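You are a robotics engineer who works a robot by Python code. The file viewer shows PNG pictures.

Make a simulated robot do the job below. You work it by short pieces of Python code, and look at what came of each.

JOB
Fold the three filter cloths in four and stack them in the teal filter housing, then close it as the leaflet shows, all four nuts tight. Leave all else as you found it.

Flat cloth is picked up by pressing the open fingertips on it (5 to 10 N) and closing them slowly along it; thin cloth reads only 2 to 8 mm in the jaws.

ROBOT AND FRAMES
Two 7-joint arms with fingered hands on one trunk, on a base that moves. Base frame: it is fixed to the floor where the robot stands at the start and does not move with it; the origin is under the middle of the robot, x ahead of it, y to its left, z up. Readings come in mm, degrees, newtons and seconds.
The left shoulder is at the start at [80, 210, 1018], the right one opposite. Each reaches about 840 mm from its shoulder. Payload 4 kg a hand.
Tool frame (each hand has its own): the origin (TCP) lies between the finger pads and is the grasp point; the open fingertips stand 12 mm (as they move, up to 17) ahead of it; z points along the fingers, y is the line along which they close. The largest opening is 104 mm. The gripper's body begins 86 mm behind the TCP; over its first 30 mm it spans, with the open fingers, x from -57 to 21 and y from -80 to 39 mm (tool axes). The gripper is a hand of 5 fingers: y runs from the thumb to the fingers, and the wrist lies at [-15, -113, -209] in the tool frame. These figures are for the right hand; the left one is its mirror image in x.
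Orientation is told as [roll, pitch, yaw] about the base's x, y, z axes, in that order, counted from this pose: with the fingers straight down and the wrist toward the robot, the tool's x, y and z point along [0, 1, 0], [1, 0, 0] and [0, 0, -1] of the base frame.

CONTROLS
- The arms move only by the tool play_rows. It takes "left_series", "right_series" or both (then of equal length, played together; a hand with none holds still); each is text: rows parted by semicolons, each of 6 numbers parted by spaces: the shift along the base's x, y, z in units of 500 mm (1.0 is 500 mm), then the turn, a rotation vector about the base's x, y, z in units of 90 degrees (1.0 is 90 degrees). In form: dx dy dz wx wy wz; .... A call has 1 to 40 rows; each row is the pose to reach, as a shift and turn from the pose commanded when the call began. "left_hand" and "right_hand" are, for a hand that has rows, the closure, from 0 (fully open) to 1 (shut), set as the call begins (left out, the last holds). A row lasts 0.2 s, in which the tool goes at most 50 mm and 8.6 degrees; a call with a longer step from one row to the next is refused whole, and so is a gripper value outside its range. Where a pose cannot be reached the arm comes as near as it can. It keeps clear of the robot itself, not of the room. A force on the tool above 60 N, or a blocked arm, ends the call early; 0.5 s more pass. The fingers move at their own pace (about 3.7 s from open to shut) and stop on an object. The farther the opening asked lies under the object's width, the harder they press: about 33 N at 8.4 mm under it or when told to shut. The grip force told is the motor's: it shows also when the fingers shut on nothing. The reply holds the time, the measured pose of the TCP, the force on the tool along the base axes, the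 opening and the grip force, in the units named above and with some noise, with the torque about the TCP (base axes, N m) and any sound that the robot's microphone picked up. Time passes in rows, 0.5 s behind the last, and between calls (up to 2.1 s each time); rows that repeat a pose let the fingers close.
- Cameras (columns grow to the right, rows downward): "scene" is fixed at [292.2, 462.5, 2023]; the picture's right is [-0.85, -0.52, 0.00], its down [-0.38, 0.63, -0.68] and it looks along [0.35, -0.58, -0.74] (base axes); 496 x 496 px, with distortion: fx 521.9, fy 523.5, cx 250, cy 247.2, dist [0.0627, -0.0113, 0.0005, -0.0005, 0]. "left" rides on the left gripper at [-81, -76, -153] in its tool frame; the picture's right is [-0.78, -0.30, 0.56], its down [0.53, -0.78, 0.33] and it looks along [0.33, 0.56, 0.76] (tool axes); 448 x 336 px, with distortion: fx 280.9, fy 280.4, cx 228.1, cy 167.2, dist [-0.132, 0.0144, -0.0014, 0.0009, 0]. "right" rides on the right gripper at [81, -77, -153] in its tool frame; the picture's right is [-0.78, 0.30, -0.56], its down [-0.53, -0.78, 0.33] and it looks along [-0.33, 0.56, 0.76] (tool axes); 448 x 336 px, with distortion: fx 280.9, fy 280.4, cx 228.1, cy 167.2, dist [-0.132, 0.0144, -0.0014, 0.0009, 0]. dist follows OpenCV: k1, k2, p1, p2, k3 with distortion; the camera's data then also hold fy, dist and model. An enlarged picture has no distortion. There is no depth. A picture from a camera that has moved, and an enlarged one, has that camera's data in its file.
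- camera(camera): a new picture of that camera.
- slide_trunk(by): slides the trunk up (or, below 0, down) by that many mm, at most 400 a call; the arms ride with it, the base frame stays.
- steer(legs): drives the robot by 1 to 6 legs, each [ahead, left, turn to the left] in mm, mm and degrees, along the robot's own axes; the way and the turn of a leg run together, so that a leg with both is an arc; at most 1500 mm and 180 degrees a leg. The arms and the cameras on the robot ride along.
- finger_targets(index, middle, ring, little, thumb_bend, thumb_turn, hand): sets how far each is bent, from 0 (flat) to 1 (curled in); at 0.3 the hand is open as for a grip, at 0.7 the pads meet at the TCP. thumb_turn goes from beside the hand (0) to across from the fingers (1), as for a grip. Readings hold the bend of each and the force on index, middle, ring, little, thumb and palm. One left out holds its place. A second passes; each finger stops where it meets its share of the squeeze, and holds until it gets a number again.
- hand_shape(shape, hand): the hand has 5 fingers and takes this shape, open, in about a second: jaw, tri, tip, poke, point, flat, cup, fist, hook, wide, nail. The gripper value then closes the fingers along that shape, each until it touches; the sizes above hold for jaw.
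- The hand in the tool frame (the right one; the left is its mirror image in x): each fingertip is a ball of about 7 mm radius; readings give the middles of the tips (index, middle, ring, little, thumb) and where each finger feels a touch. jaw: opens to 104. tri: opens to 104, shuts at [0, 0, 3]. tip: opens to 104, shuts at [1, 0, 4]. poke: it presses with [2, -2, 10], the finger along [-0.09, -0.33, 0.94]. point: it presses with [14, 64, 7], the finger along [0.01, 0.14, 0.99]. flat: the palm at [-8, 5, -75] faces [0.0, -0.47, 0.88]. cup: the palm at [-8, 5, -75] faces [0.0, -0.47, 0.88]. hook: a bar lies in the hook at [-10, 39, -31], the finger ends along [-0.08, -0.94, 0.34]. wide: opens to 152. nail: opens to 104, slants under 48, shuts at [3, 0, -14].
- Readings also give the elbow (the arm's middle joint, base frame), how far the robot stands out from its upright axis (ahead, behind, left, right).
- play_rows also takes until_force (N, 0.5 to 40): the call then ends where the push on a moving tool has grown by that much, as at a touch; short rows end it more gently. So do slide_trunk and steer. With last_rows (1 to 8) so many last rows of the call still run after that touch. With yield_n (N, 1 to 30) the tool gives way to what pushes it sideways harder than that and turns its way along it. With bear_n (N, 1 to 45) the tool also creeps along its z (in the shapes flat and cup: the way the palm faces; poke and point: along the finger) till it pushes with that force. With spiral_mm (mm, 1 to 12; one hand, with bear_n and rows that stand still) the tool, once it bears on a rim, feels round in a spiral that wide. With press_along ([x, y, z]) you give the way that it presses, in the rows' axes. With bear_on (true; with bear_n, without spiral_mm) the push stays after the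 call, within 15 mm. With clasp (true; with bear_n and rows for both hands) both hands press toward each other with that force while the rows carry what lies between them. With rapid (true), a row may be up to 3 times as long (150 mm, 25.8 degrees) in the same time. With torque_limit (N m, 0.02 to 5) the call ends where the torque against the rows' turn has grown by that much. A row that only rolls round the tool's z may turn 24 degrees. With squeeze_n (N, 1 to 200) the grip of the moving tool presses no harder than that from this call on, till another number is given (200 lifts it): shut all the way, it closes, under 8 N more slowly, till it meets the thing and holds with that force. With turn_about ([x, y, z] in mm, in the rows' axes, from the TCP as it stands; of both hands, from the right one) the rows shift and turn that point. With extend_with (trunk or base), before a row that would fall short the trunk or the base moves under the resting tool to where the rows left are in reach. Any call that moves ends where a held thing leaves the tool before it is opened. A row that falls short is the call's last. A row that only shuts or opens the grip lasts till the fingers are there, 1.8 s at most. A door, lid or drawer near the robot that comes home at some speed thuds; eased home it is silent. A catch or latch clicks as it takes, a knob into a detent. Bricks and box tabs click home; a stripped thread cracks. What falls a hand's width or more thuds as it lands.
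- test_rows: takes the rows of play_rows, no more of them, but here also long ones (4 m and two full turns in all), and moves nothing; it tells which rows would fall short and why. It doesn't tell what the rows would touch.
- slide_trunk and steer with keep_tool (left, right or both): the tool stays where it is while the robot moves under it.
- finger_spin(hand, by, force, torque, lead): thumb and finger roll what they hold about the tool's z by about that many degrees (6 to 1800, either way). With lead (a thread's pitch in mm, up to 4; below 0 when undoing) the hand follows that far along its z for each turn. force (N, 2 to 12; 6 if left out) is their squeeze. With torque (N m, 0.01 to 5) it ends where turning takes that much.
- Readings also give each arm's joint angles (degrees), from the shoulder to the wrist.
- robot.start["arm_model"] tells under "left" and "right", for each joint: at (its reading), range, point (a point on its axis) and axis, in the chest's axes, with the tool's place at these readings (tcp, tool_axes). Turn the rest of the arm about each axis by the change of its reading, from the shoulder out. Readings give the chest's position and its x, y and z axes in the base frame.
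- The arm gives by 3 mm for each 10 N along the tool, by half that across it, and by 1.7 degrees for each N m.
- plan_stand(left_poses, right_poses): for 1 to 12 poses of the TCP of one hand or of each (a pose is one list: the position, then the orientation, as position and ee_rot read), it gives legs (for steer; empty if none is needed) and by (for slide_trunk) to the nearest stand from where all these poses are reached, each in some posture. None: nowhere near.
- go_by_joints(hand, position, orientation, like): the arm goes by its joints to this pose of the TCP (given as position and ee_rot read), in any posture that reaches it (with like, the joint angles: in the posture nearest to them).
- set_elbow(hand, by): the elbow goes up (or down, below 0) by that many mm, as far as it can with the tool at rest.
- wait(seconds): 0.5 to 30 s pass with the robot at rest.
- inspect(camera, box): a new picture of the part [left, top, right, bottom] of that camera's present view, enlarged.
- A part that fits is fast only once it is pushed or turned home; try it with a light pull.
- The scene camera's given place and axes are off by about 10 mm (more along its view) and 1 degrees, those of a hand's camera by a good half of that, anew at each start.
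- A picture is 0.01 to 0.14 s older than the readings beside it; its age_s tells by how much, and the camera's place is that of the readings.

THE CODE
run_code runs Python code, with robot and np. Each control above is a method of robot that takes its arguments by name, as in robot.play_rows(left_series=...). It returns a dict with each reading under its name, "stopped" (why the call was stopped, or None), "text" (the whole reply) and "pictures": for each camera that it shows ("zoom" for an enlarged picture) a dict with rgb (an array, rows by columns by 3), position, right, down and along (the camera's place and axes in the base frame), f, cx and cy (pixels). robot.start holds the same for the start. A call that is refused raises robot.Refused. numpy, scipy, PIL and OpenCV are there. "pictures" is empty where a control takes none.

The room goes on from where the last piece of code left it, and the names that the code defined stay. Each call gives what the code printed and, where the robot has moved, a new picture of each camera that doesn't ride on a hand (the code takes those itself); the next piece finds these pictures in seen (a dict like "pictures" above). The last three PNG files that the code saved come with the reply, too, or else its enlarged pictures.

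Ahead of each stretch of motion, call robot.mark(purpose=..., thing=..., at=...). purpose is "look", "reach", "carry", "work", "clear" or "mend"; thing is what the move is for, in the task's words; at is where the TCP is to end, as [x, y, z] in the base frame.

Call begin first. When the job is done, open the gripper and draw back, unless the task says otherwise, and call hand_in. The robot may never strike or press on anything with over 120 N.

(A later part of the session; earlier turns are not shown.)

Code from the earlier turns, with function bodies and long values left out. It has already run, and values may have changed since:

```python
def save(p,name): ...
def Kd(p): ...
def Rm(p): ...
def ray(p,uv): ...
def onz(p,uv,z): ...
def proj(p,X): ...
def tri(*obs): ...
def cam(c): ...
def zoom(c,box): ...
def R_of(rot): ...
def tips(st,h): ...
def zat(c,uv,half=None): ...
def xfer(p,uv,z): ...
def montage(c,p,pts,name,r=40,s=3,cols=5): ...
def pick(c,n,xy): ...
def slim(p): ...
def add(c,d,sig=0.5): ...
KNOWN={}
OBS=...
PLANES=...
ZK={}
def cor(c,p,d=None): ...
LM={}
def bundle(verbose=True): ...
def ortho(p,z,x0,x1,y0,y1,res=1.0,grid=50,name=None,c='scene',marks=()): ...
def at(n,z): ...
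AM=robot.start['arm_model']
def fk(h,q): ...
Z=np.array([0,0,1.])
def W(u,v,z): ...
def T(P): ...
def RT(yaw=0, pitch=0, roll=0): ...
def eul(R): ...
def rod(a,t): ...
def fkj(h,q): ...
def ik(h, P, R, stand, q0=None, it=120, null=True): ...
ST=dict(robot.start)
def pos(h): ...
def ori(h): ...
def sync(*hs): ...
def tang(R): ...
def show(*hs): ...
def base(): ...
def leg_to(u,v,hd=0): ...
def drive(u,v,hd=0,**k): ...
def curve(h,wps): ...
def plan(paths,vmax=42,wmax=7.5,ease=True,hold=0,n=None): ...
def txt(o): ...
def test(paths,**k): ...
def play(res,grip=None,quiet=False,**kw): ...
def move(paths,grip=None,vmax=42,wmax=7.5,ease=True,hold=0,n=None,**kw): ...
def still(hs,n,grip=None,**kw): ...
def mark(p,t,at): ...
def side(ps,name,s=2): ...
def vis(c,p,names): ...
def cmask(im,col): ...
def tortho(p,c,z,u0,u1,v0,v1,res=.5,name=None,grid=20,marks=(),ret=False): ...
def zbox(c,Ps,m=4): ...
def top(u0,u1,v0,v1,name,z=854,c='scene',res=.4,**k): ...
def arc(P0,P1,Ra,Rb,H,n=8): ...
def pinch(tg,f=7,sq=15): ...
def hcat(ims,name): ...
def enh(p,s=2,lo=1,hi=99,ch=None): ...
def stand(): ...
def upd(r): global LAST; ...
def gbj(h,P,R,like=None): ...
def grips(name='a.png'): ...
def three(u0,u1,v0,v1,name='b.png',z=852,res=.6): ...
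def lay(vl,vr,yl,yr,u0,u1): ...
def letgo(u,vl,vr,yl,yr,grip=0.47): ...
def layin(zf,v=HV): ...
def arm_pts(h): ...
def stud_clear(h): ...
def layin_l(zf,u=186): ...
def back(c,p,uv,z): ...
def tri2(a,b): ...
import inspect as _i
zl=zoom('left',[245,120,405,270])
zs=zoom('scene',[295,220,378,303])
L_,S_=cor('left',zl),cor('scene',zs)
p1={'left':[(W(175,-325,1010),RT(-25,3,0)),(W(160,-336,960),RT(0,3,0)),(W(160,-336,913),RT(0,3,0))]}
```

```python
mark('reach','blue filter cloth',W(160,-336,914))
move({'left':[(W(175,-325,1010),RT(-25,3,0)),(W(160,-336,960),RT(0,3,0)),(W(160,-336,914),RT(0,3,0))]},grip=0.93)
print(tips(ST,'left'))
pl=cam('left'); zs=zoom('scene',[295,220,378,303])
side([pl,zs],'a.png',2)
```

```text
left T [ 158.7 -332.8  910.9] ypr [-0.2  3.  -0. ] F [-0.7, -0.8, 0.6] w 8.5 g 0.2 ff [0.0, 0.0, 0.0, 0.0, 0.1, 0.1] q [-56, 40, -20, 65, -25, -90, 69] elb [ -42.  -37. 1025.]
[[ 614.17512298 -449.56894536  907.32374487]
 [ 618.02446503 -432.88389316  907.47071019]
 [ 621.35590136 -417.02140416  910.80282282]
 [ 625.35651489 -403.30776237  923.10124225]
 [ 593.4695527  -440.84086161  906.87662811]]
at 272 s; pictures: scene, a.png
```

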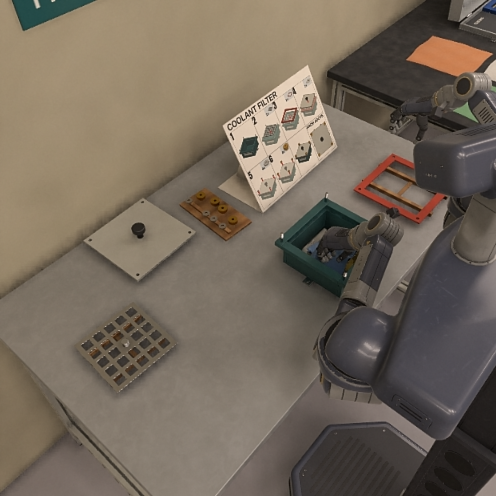

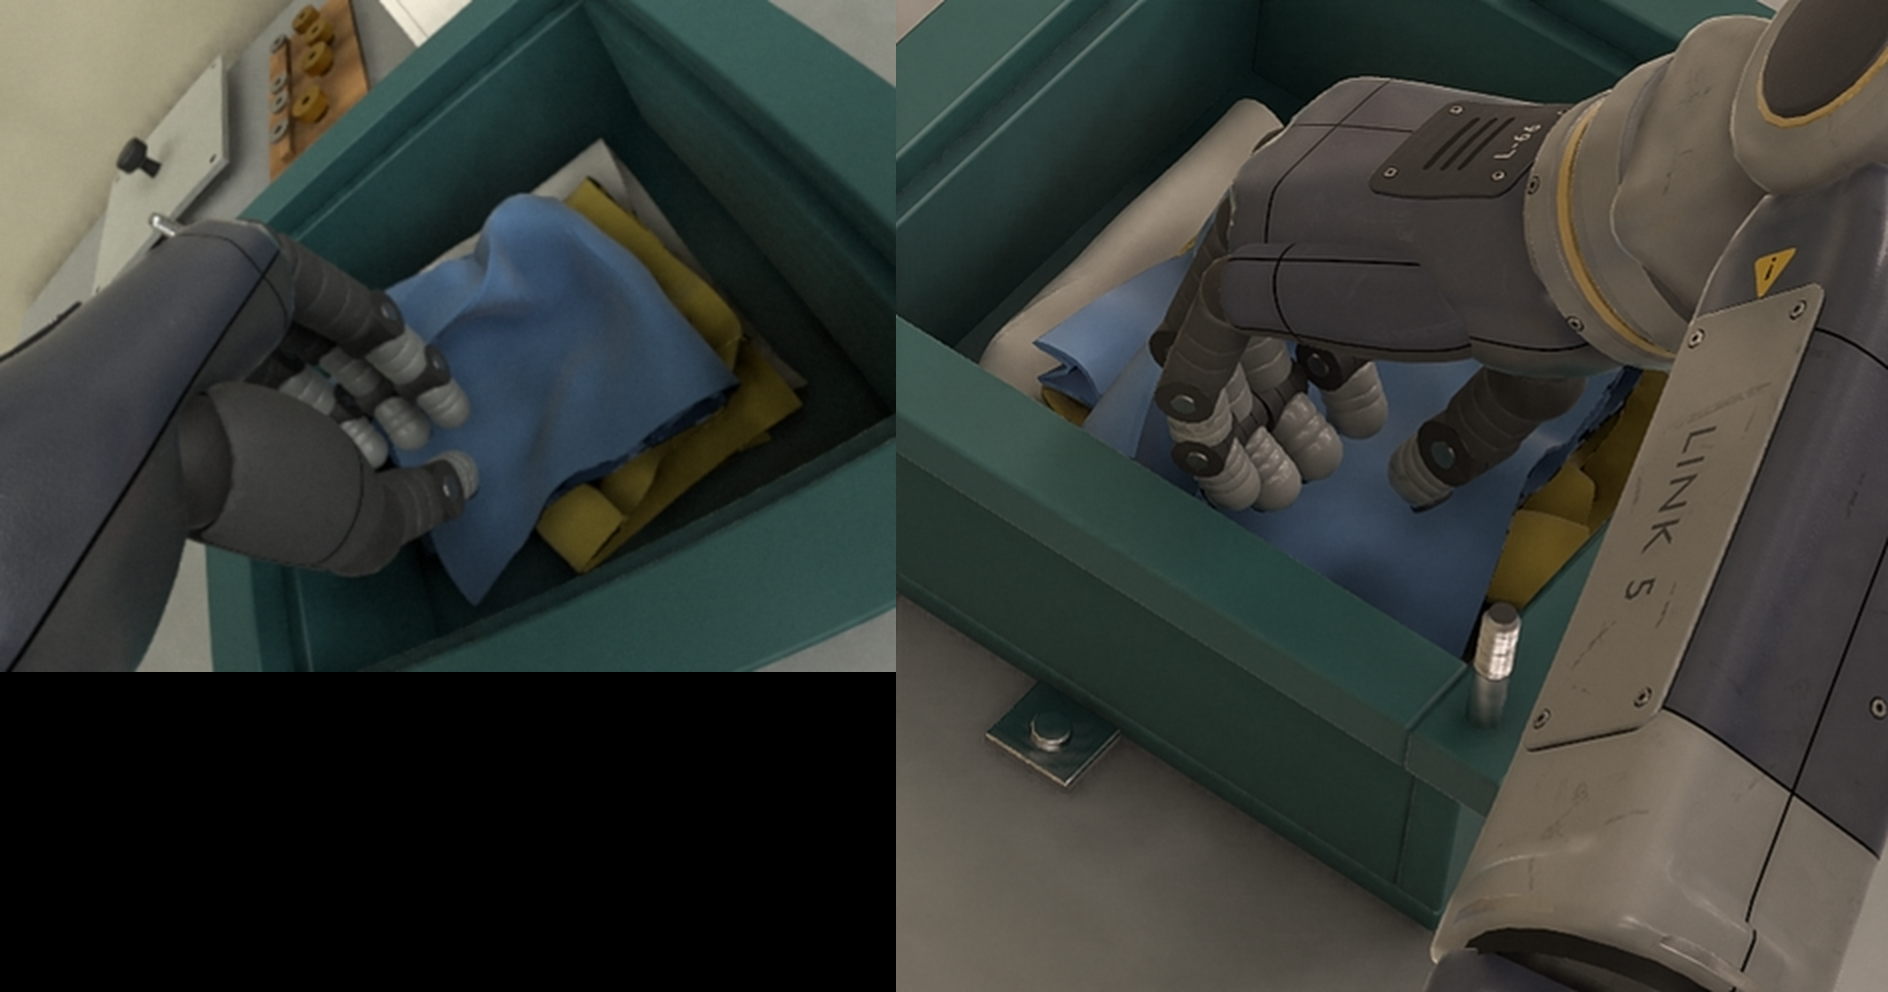

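```python
mark('work','blue filter cloth',W(246,-338,918))
move({'left':[(W(200,-338,915),RT(0,11,0)),(W(246,-338,917),RT(0,21,0))]},vmax=12,wmax=4)
pl=cam('left'); zs=zoom('scene',[295,220,378,303])
side([pl,zs],'a.png',2)
```

```text
left T [ 244.7 -335.1  913.9] ypr [-0.3 20.9  0.1] F [-1.7, -1.3, -0.7] w 8.5 g 0.1 ff [0.1, 0.0, 0.0, 0.0, 0.0, 0.0] q [-51, 42, -25, 55, -39, -77, 77] elb [ -25.  -32. 1030.]
at 274 s; pictures: scene, a.png
```

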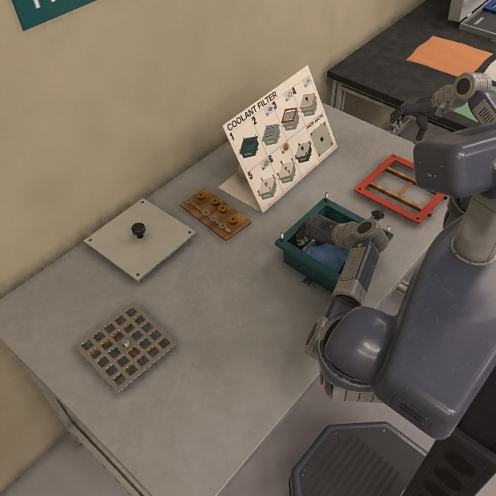

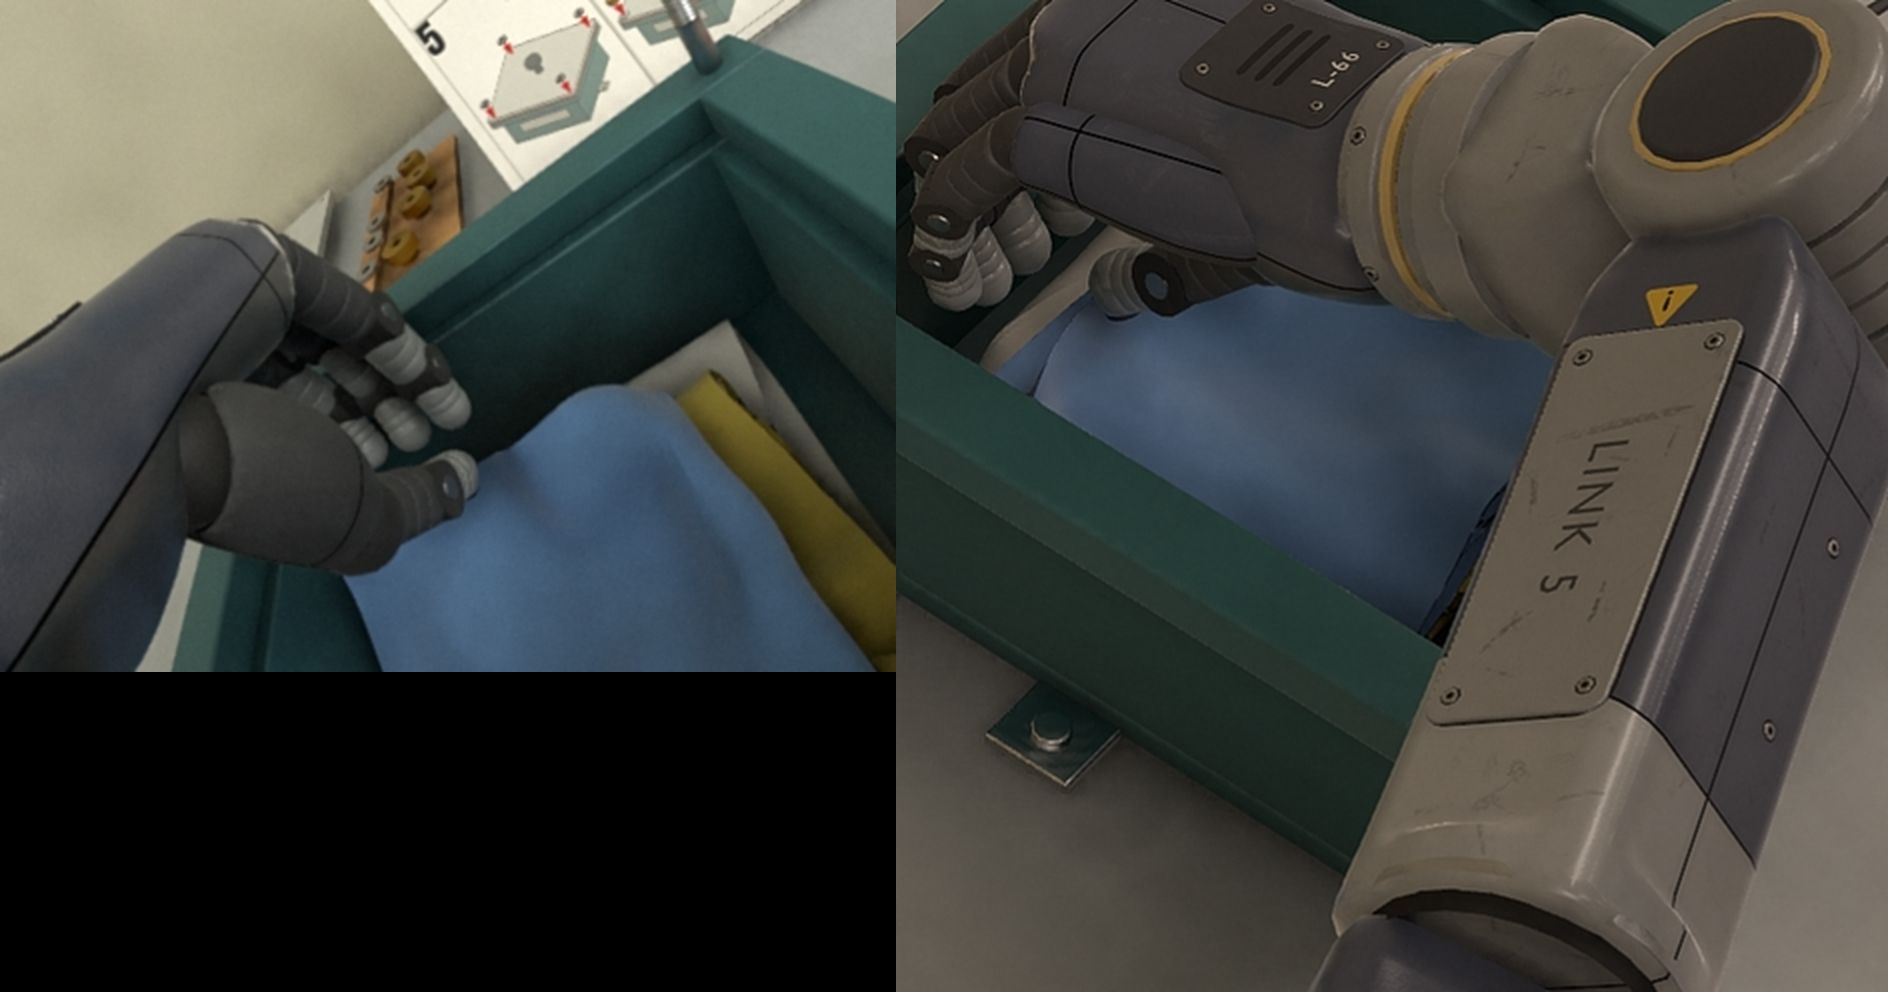

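```python
mark('clear','blue filter cloth',W(235,-270,1060))
move({'left':[(W(240,-338,960),RT(0,17,0)),(W(235,-325,1020),RT(0,10,0)),(W(235,-270,1060),RT(0,5,0))]},grip=0.6)
pl=cam('left'); zs=zoom('scene',[270,190,400,320])
side([pl,zs],'a.png',2)
g=zbox('scene',[LM[k] for k in('g_nl','g_nr','g_fl','g_fr')]); 
k=proj(cor('scene',cam('scene')),LM['g_knob'])[0]
g2=zoom('scene',[k[0]-20,k[1]-20,k[0]+20,k[1]+20])
side([g,g2],'b.png',2)
```

```text
left T [ 234.  -267.6 1057.3] ypr [-0.2  5.   0. ] F [0.1, -0.8, -0.9] w 41.9 g 0.1 ff [0.0, 0.1, 0.0, 0.1, 0.0, 0.0] q [-45, 50, -15, 80, -24, -103, 47] elb [   8.  -43. 1058.]
at 276 s; pictures: scene, a.png, b.png
```

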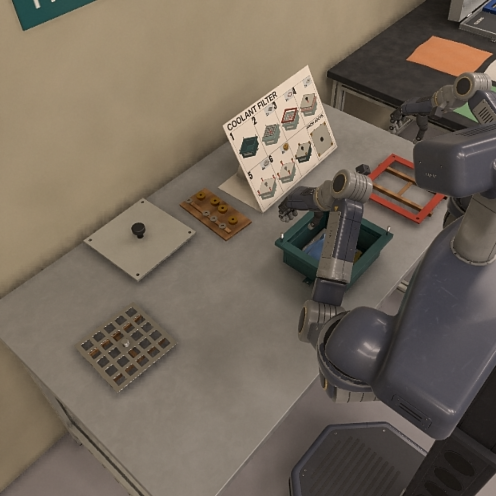

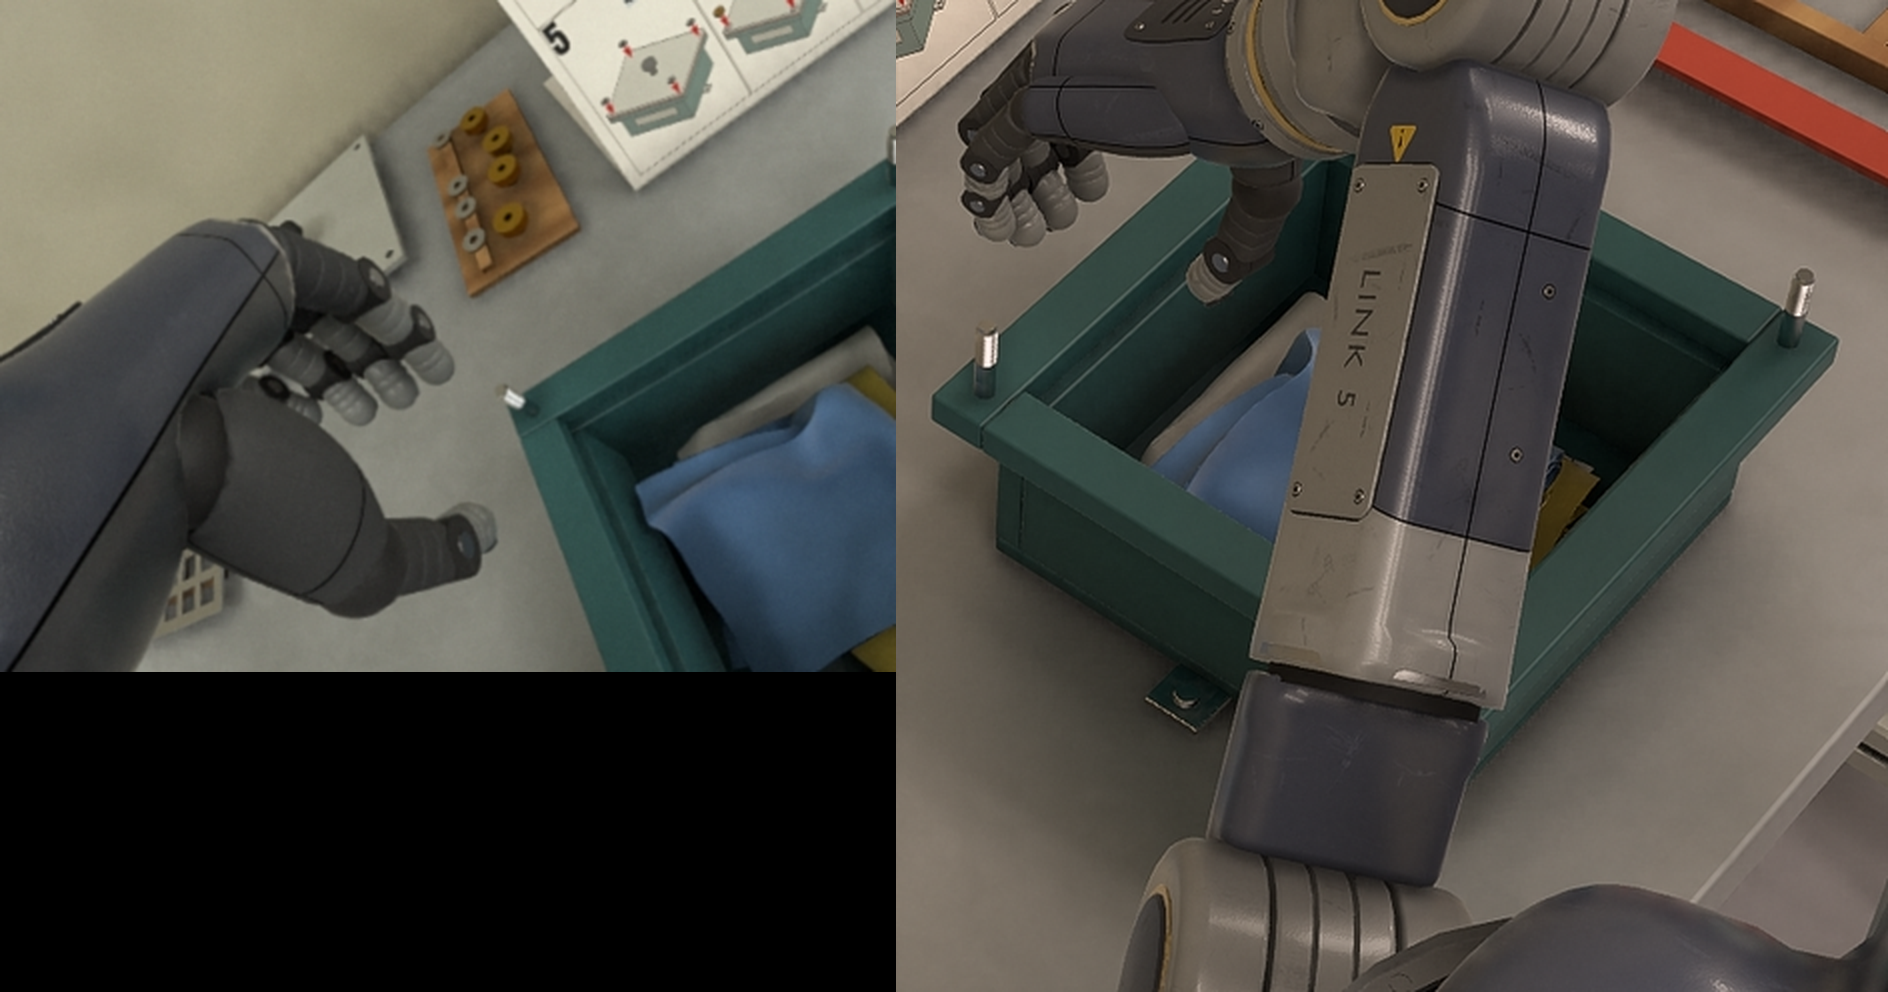

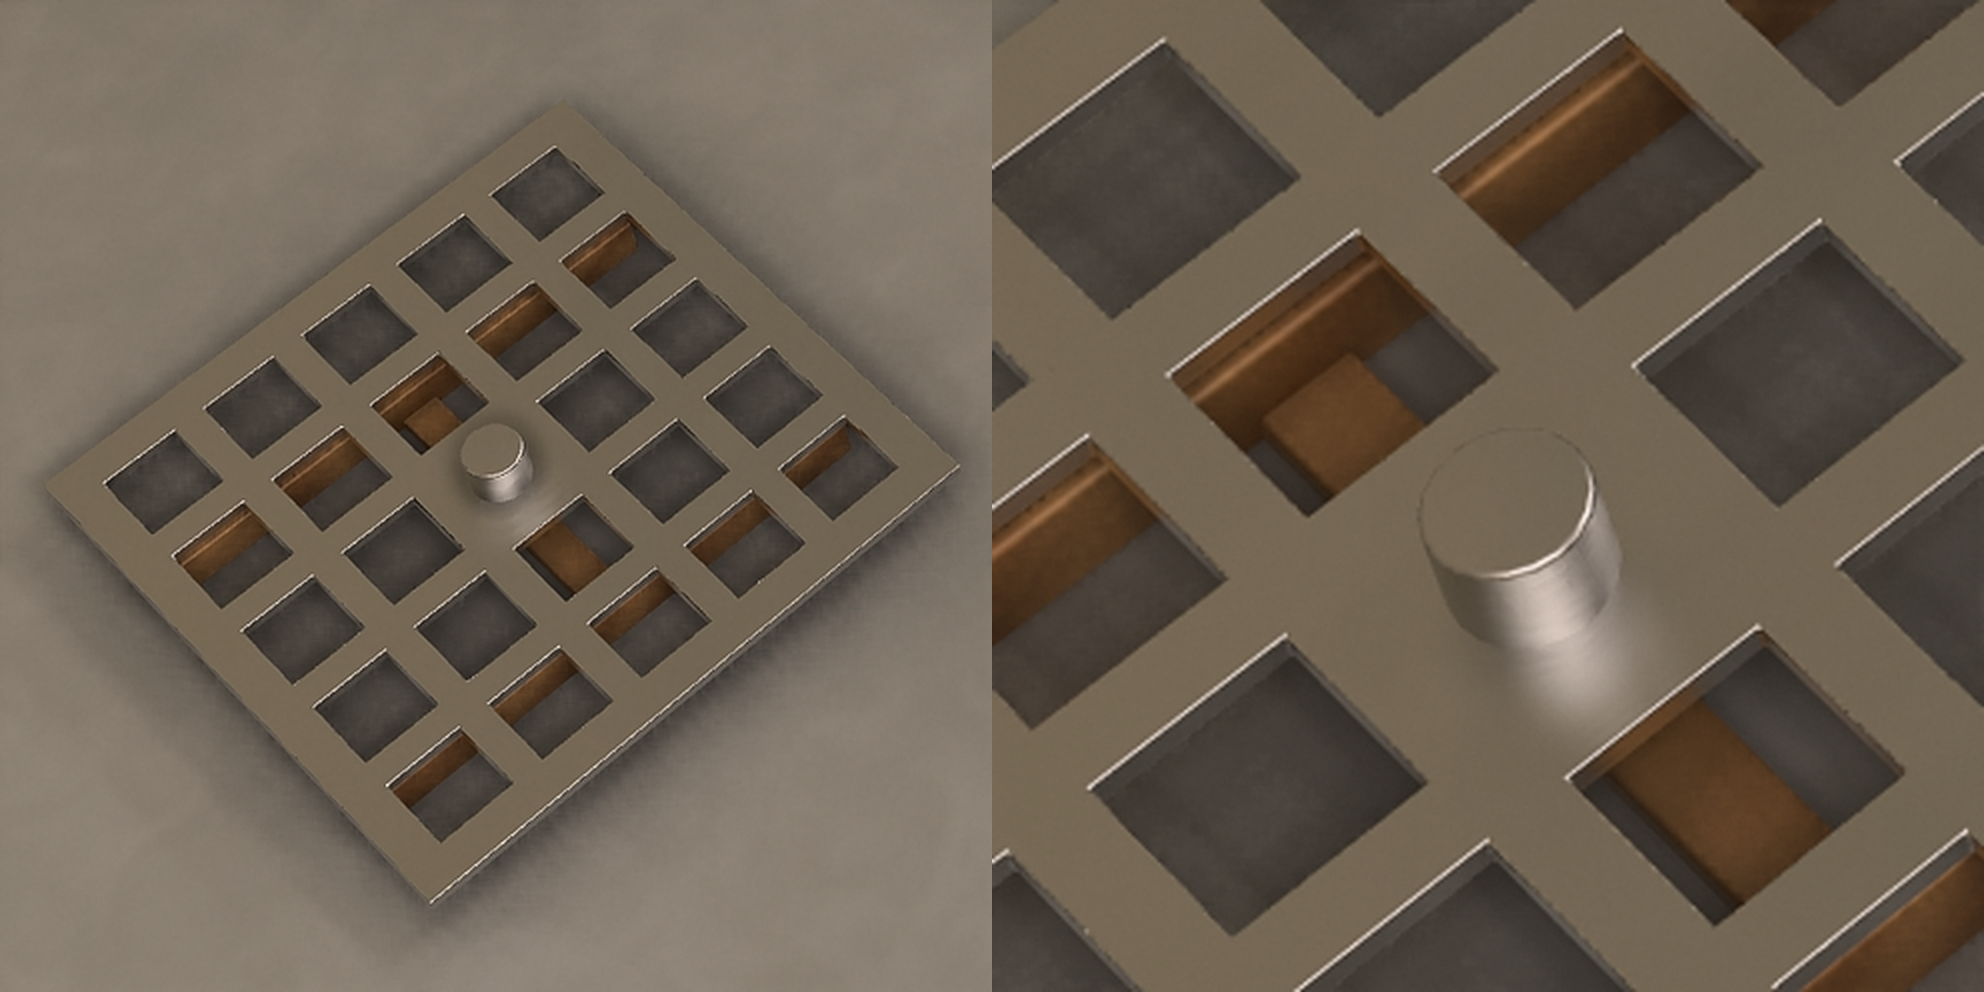

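```python
pl=cam('left')
pts=vis('left',pl,['s_fl','s_fr','l_fr','l_nr','n1','n2','n3','n4','w1','w2','w3','w4'])
montage('left',pl,pts,'a.png',r=40,s=4,cols=6); print(list(pts))
```

```text
['s_fl', 'l_fr', 'l_nr', 'n1', 'n2', 'n3', 'n4', 'w1', 'w2', 'w3', 'w4']
at 276 s; pictures: a.png
```

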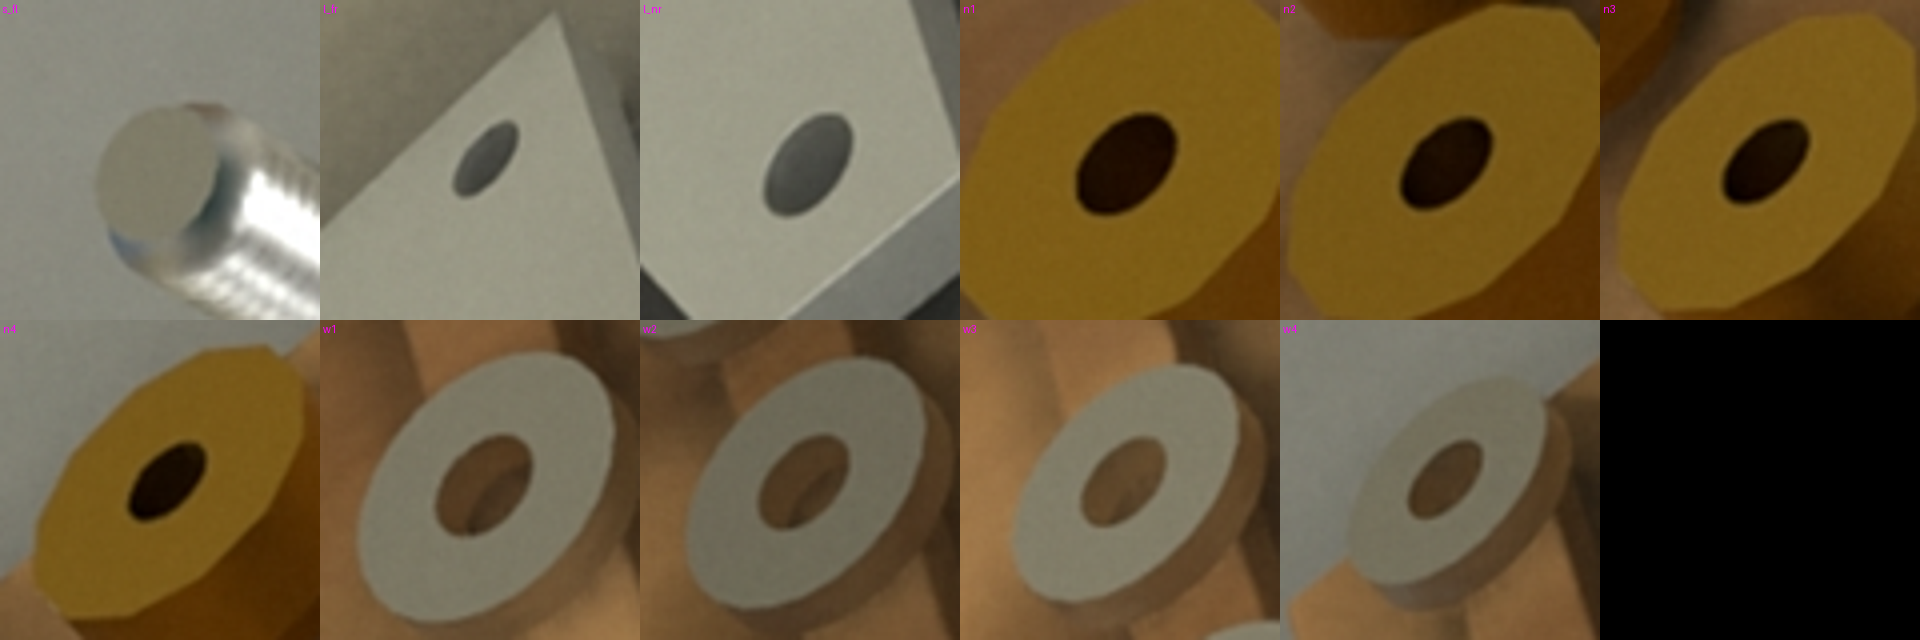

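```python
add('left',{'s_fl':(156,174),'l_fr':(486,158),'l_nr':(808,164),'n1':(1126,164),'n2':(1446,163),'n3':(1766,162),'n4':(167,481),'w1':(484,485),'w2':(804,482),'w3':(1123,482),'w4':(1445,480)},0.4)
bundle()
def tt(h): return ((tips(ST,h)-pos(h))@ori(h)).round(1)
print(tt('left'),tt('right'))
print(ST['text'])
```

```text
scene [-4.91  1.12 -3.84 -1.37 -1.11  0.62] [1.38 1.69 1.15 0.06 0.05 0.05]
left [ 3.79 -1.79  5.2  -0.46  0.05  0.1 ] [0.51 0.46 0.54 0.05 0.04 0.04]
right [ 0.97 -3.9  -2.64  0.39  0.23 -0.37] [0.7  0.69 0.66 0.05 0.06 0.05]
{'cloth': np.float64(852.2), 'stud': np.float64(975.3), 'grid': np.float64(869.0), 'lid': np.float64(872.6), 'gask': np.float64(867.7), 'nut': np.float64(875.1), 'wash': np.float64(870.2)} [0.6 0.8 0.8 0.9 1.  0.8 0.8] 20.235049653152686
[('scene', 'tL', array([-0.4, -2. ])), ('scene', 'tR', array([ 0.3, -1.1])), ('scene', 'iR', array([ 1.5, -0.6])), ('left', 'tL', array([ 1.1, -0.5])), ('right', 'tR', array([ 0.9, -0.3])), ('left', 'iL', array([ 3.3, -0.5])), ('right', 'iR', array([0. , 2.2]))]
[[ -6.3  27.4   4. ]
 [ 11.2  28.5   4.1]
 [ 28.1  28.3   0.5]
 [ 41.6  30.1 -11.7]
 [ -0.8 -28.4   3.1]] [[  5.6  34.7   4.3]
 [-10.8  35.2   3.8]
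 [-28.1  35.4  -0.2]
 [-43.1  37.3 -12.2]
 [  0.5 -35.    2.7]]
time_s: 276.4
left_position: [690.6, -390.8, 1057.3]
left_ee_rot: [0.0, -5.0, -10.0]
left_force: [0.1, -0.8, -0.9]
left_ft_torque: [0.03, 0.22, 0.27]
left_gripper_width: 41.9
left_grasp_force: 0.1
left_shape: jaw
left_bend: [0.54, 0.54, 0.54, 0.54, 0.53, 1.0]
left_finger forces: [0.0, 0.1, 0.0, 0.1, 0.0, 0.0]
left_fingertips: [[-6.3, 27.4, 4.0], [11.2, 28.5, 4.1], [28.1, 28.3, 0.5], [41.6, 30.1, -11.7], [-0.8, -28.4, 3.1]]
left_joint angles: [-45.2, 49.9, -15.3, 79.8, -23.5, -102.8, 47.1]
left_elbow: [506.0, -131.0, 1058.0]
right_position: [583.3, -814.1, 1087.6]
right_ee_rot: [-0.2, -5.1, -9.7]
right_force: [0.8, 0.2, 1.1]
right_ft_torque: [-0.12, 0.11, -0.11]
right_gripper_width: 53.5
right_grasp_force: 0.0
right_shape: jaw
right_bend: [0.49, 0.49, 0.49, 0.49, 0.5, 1.0]
right_finger forces: [0.0, 0.0, 0.0, 0.0, 0.0, 0.0]
right_fingertips: [[5.6, 34.7, 4.3], [-10.8, 35.2, 3.8], [-28.1, 35.4, -0.2], [-43.1, 37.3, -12.2], [0.5, -35.0, 2.7]]
right_joint angles: [95.7, 78.3, -69.0, 73.6, 91.1, -68.3, -28.2]
right_elbow: [209.0, -646.0, 1199.0]
left joints allow a turn about the tool's z of: [160.0, -80.0]
trunk travel left (down, up): [-642.0, 198.0]
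robot x, y, heading: [262.4, -151.7, -9.9]
stands out: [520.0, 270.0, 300.0, 660.0]
chest position: [264.5, -152.6, 1266.4]
chest axes: [[0.985, -0.1727, -0.0018], [0.1727, 0.985, 0.0024], [0.0014, -0.0027, 1.0]]
at 276 s; pictures: none, as the robot has not moved
```

```python
gk=T(LM['g_knob'])
mark('reach','grid',W(gk[0],gk[1],881))
move({'left':[(W(330,-30,1055),RT(8,3,0)),(W(400,185,1005),RT(14,0,0)),(W(gk[0],gk[1]-2,950),RT(15,0,0))]},vmax=47)
pl=cam('left'); side([pl],'b.png',2)
pts=vis('left',pl,['g_knob','g_nl','g_nr','g_fl','g_fr','l_nl','l_nr','l_fr','l_fl','n1','n2','n3','n4','w1','w4','s_fl','s_fr'])
montage('left',pl,pts,'a.png',r=80,s=2,cols=6); print(list(pts))
```

```text
left T [411.1 219.3 948.3] ypr [14.8 -0.1  0.3] F [0.1, -1.0, 1.4] w 41.9 g 0.1 ff [0.0, 0.1, 0.0, 0.1, 0.0, 0.0] q [8, 42, 7, 70, -5, -75, -1] elb [  35.  131. 1029.]
['g_knob', 'g_fl', 'g_fr', 'l_nl']
at 280 s; pictures: scene, b.png, a.png
```

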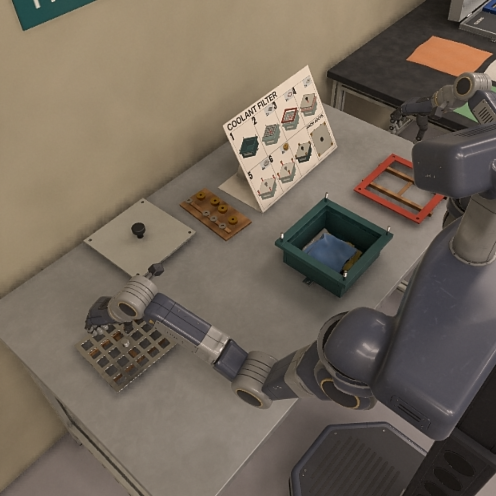

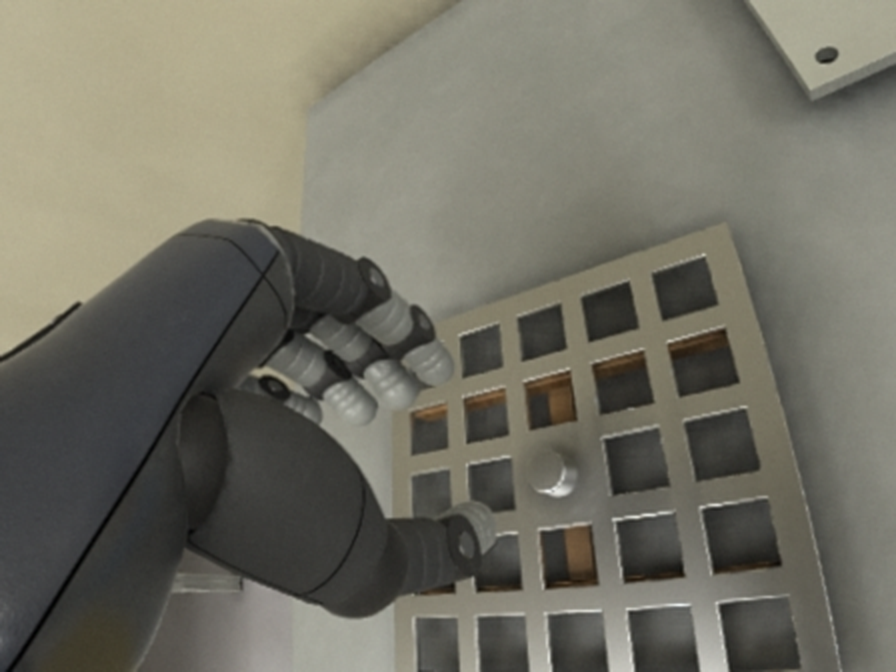

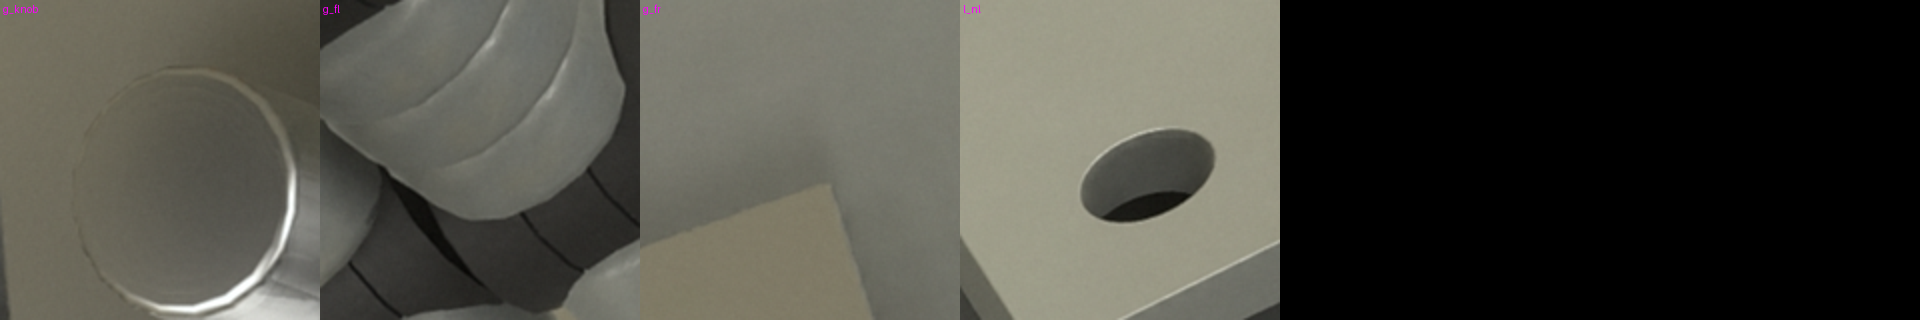

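```python
add('left',{'g_knob':(184,189),'g_fr':(831,183),'l_nl':(1148,175)},0.5)
bundle()
print({k:T(LM[k]).round(1) for k in LM if k[0] in 'gs'})
zs=zoom('scene',[270,190,400,320])
side([zs],'a.png',2.5)
zs2=zoom('scene',[295,215,378,298]); 
hcat([tortho(zs,'scene',940,60,320,-490,-235,0.25),tortho(zs2,'scene',895,60,320,-490,-235,0.25)],'b.png')
```

```text
scene [-5.23  2.57 -1.51 -1.32 -1.08  0.57] [1.36 1.65 1.01 0.06 0.05 0.04]
left [ 3.01 -2.26  5.7  -0.53  0.18  0.09] [0.48 0.44 0.54 0.03 0.03 0.03]
right [ 1.16 -4.07 -2.32  0.35  0.21 -0.4 ] [0.69 0.7  0.66 0.05 0.05 0.05]
{'cloth': np.float64(852.3), 'stud': np.float64(975.2), 'grid': np.float64(868.7), 'lid': np.float64(872.2), 'gask': np.float64(866.9), 'nut': np.float64(875.0), 'wash': np.float64(870.1)} [0.6 0.8 0.8 0.8 1.  0.8 0.8] 29.846850069743898
[('scene', 'tL', array([-0.5, -1.9])), ('scene', 'tR', array([ 0.5, -1. ])), ('scene', 'iR', array([ 1.6, -0.6])), ('left', 'tL', array([ 1.4, -0.1])), ('left', 'iL', array([ 3.5, -0.4])), ('right', 'iR', array([-0. ,  2.2])), ('left', 'k_fr', array([-0.9, -0.5]))]
{'g_fl': array([507.3, 305.3, 868.6]), 'g_fr': array([498. , 120.5, 868.7]), 'g_nl': array([322.9, 313.9, 868.8]), 'g_nr': array([314.2, 129.4, 868.7]), 's_fl': array([ 292.7, -257.5,  975.3]), 's_fr': array([ 293.4, -465.2,  975.1]), 's_nl': array([  84.4, -259. ,  975.2]), 's_nr': array([  85.6, -467. ,  975.1]), 'g_knob': array([410.1, 217.1, 882.6])}
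at 280 s; pictures: a.png
```

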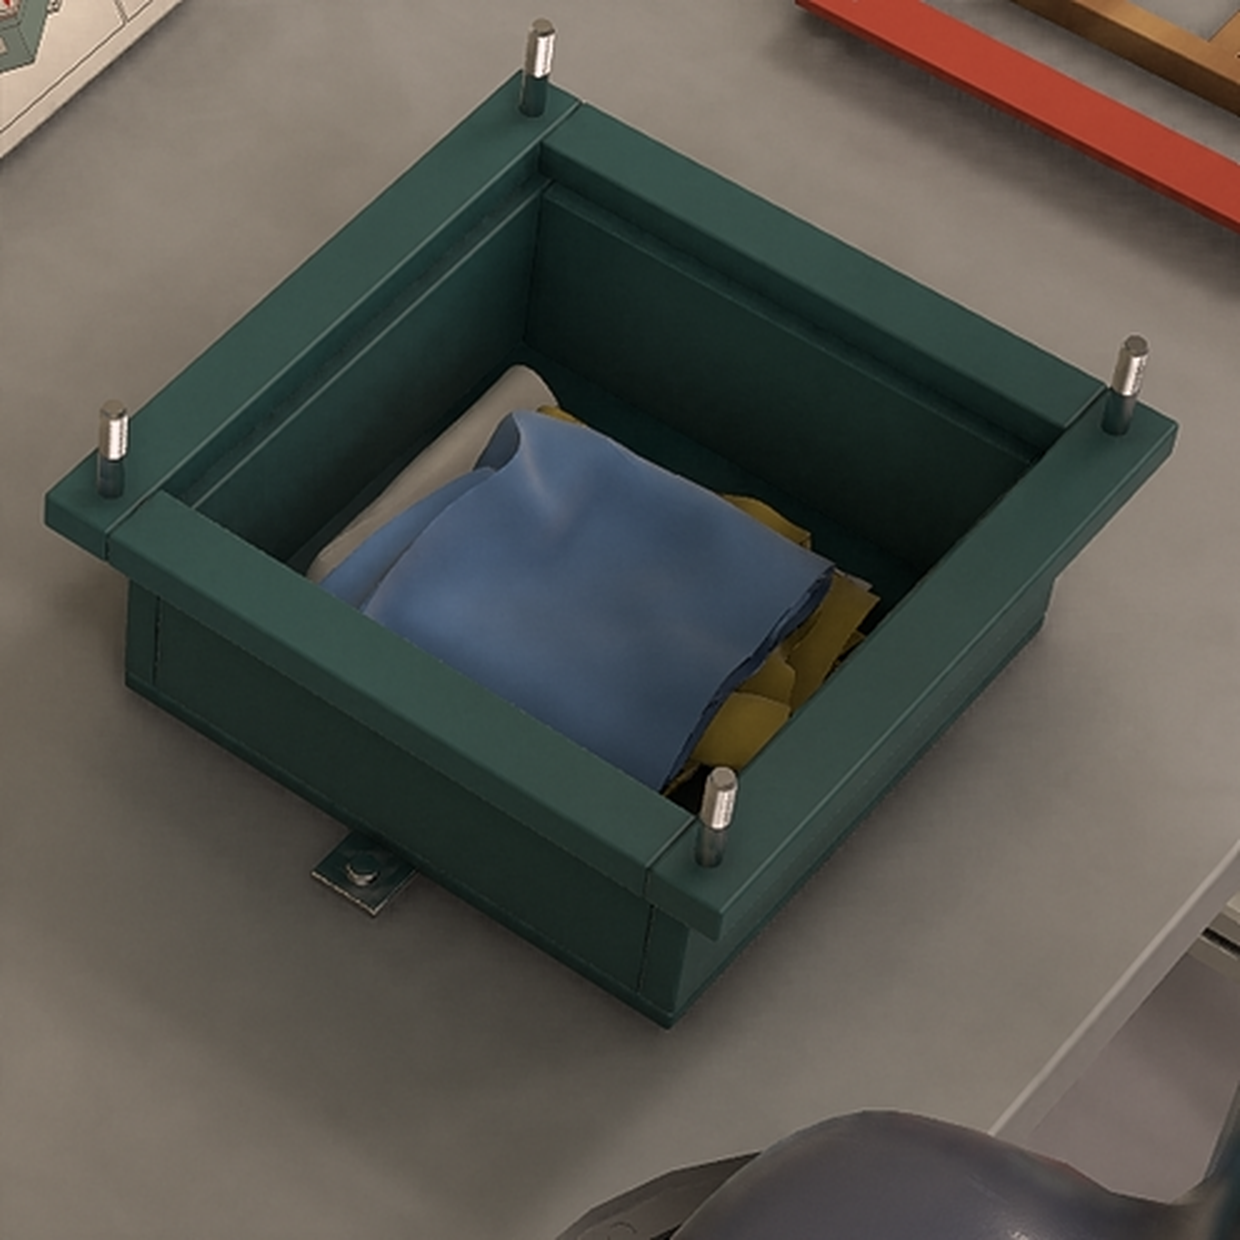

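View /workdir/runs/start0/b.png

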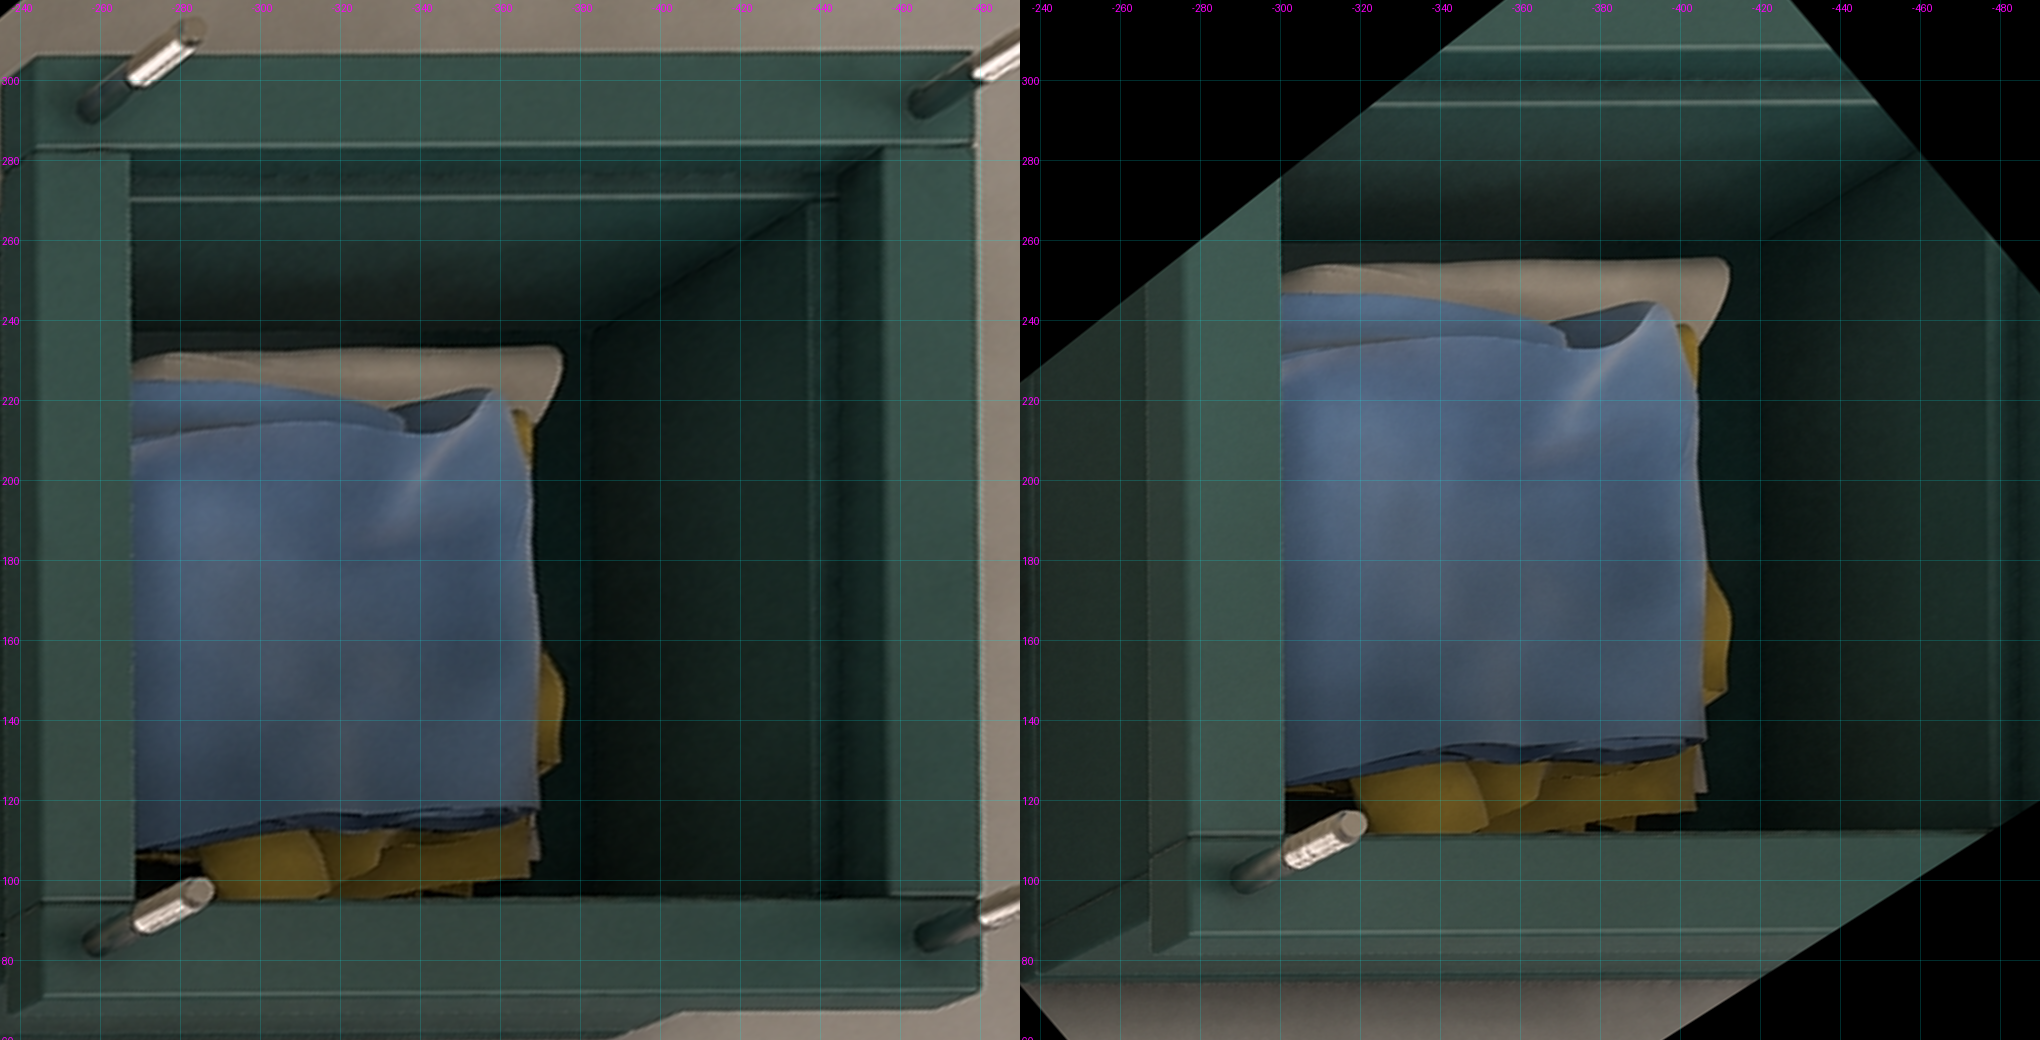

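```python
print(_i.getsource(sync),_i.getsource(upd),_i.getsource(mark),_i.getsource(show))
sync()
Rg=RT(15,0,0); gk=LM['g_knob']; Pg=gk-2.5*Rg[:,0]; Pg[2]=881.5
move({'left':[(Pg+Z*25,Rg),(Pg,Rg)]},vmax=20,grip=0.68)
print(T(Pg))
mark('carry','grid',W(189,-362,939))
still(['left'],4,grip=1.0,squeeze_n=25)
print(tt('left'),ST.get('left_touch'))
grips()
```

```text
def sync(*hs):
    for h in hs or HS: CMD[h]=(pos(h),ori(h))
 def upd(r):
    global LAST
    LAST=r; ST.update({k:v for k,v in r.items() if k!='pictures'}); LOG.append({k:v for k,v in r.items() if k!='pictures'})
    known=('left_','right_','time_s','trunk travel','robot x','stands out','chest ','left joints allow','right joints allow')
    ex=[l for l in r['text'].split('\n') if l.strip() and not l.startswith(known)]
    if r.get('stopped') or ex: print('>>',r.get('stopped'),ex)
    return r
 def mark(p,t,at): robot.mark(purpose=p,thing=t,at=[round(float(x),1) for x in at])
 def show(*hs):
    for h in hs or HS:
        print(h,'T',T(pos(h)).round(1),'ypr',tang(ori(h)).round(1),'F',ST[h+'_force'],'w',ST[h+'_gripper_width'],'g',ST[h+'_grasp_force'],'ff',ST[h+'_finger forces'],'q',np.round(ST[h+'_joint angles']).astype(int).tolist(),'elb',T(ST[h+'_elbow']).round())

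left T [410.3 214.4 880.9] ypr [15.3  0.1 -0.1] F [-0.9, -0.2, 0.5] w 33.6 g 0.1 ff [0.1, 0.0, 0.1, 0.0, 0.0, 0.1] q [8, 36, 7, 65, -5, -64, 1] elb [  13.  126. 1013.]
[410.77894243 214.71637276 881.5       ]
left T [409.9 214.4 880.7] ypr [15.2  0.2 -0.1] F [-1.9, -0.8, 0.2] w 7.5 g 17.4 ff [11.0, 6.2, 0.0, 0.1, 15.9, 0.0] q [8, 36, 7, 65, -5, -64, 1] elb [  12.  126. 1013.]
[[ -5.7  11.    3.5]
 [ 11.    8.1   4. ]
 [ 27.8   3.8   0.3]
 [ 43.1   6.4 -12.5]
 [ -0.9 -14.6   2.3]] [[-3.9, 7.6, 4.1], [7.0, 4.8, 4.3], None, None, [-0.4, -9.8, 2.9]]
at 284 s; pictures: scene, a.png
```

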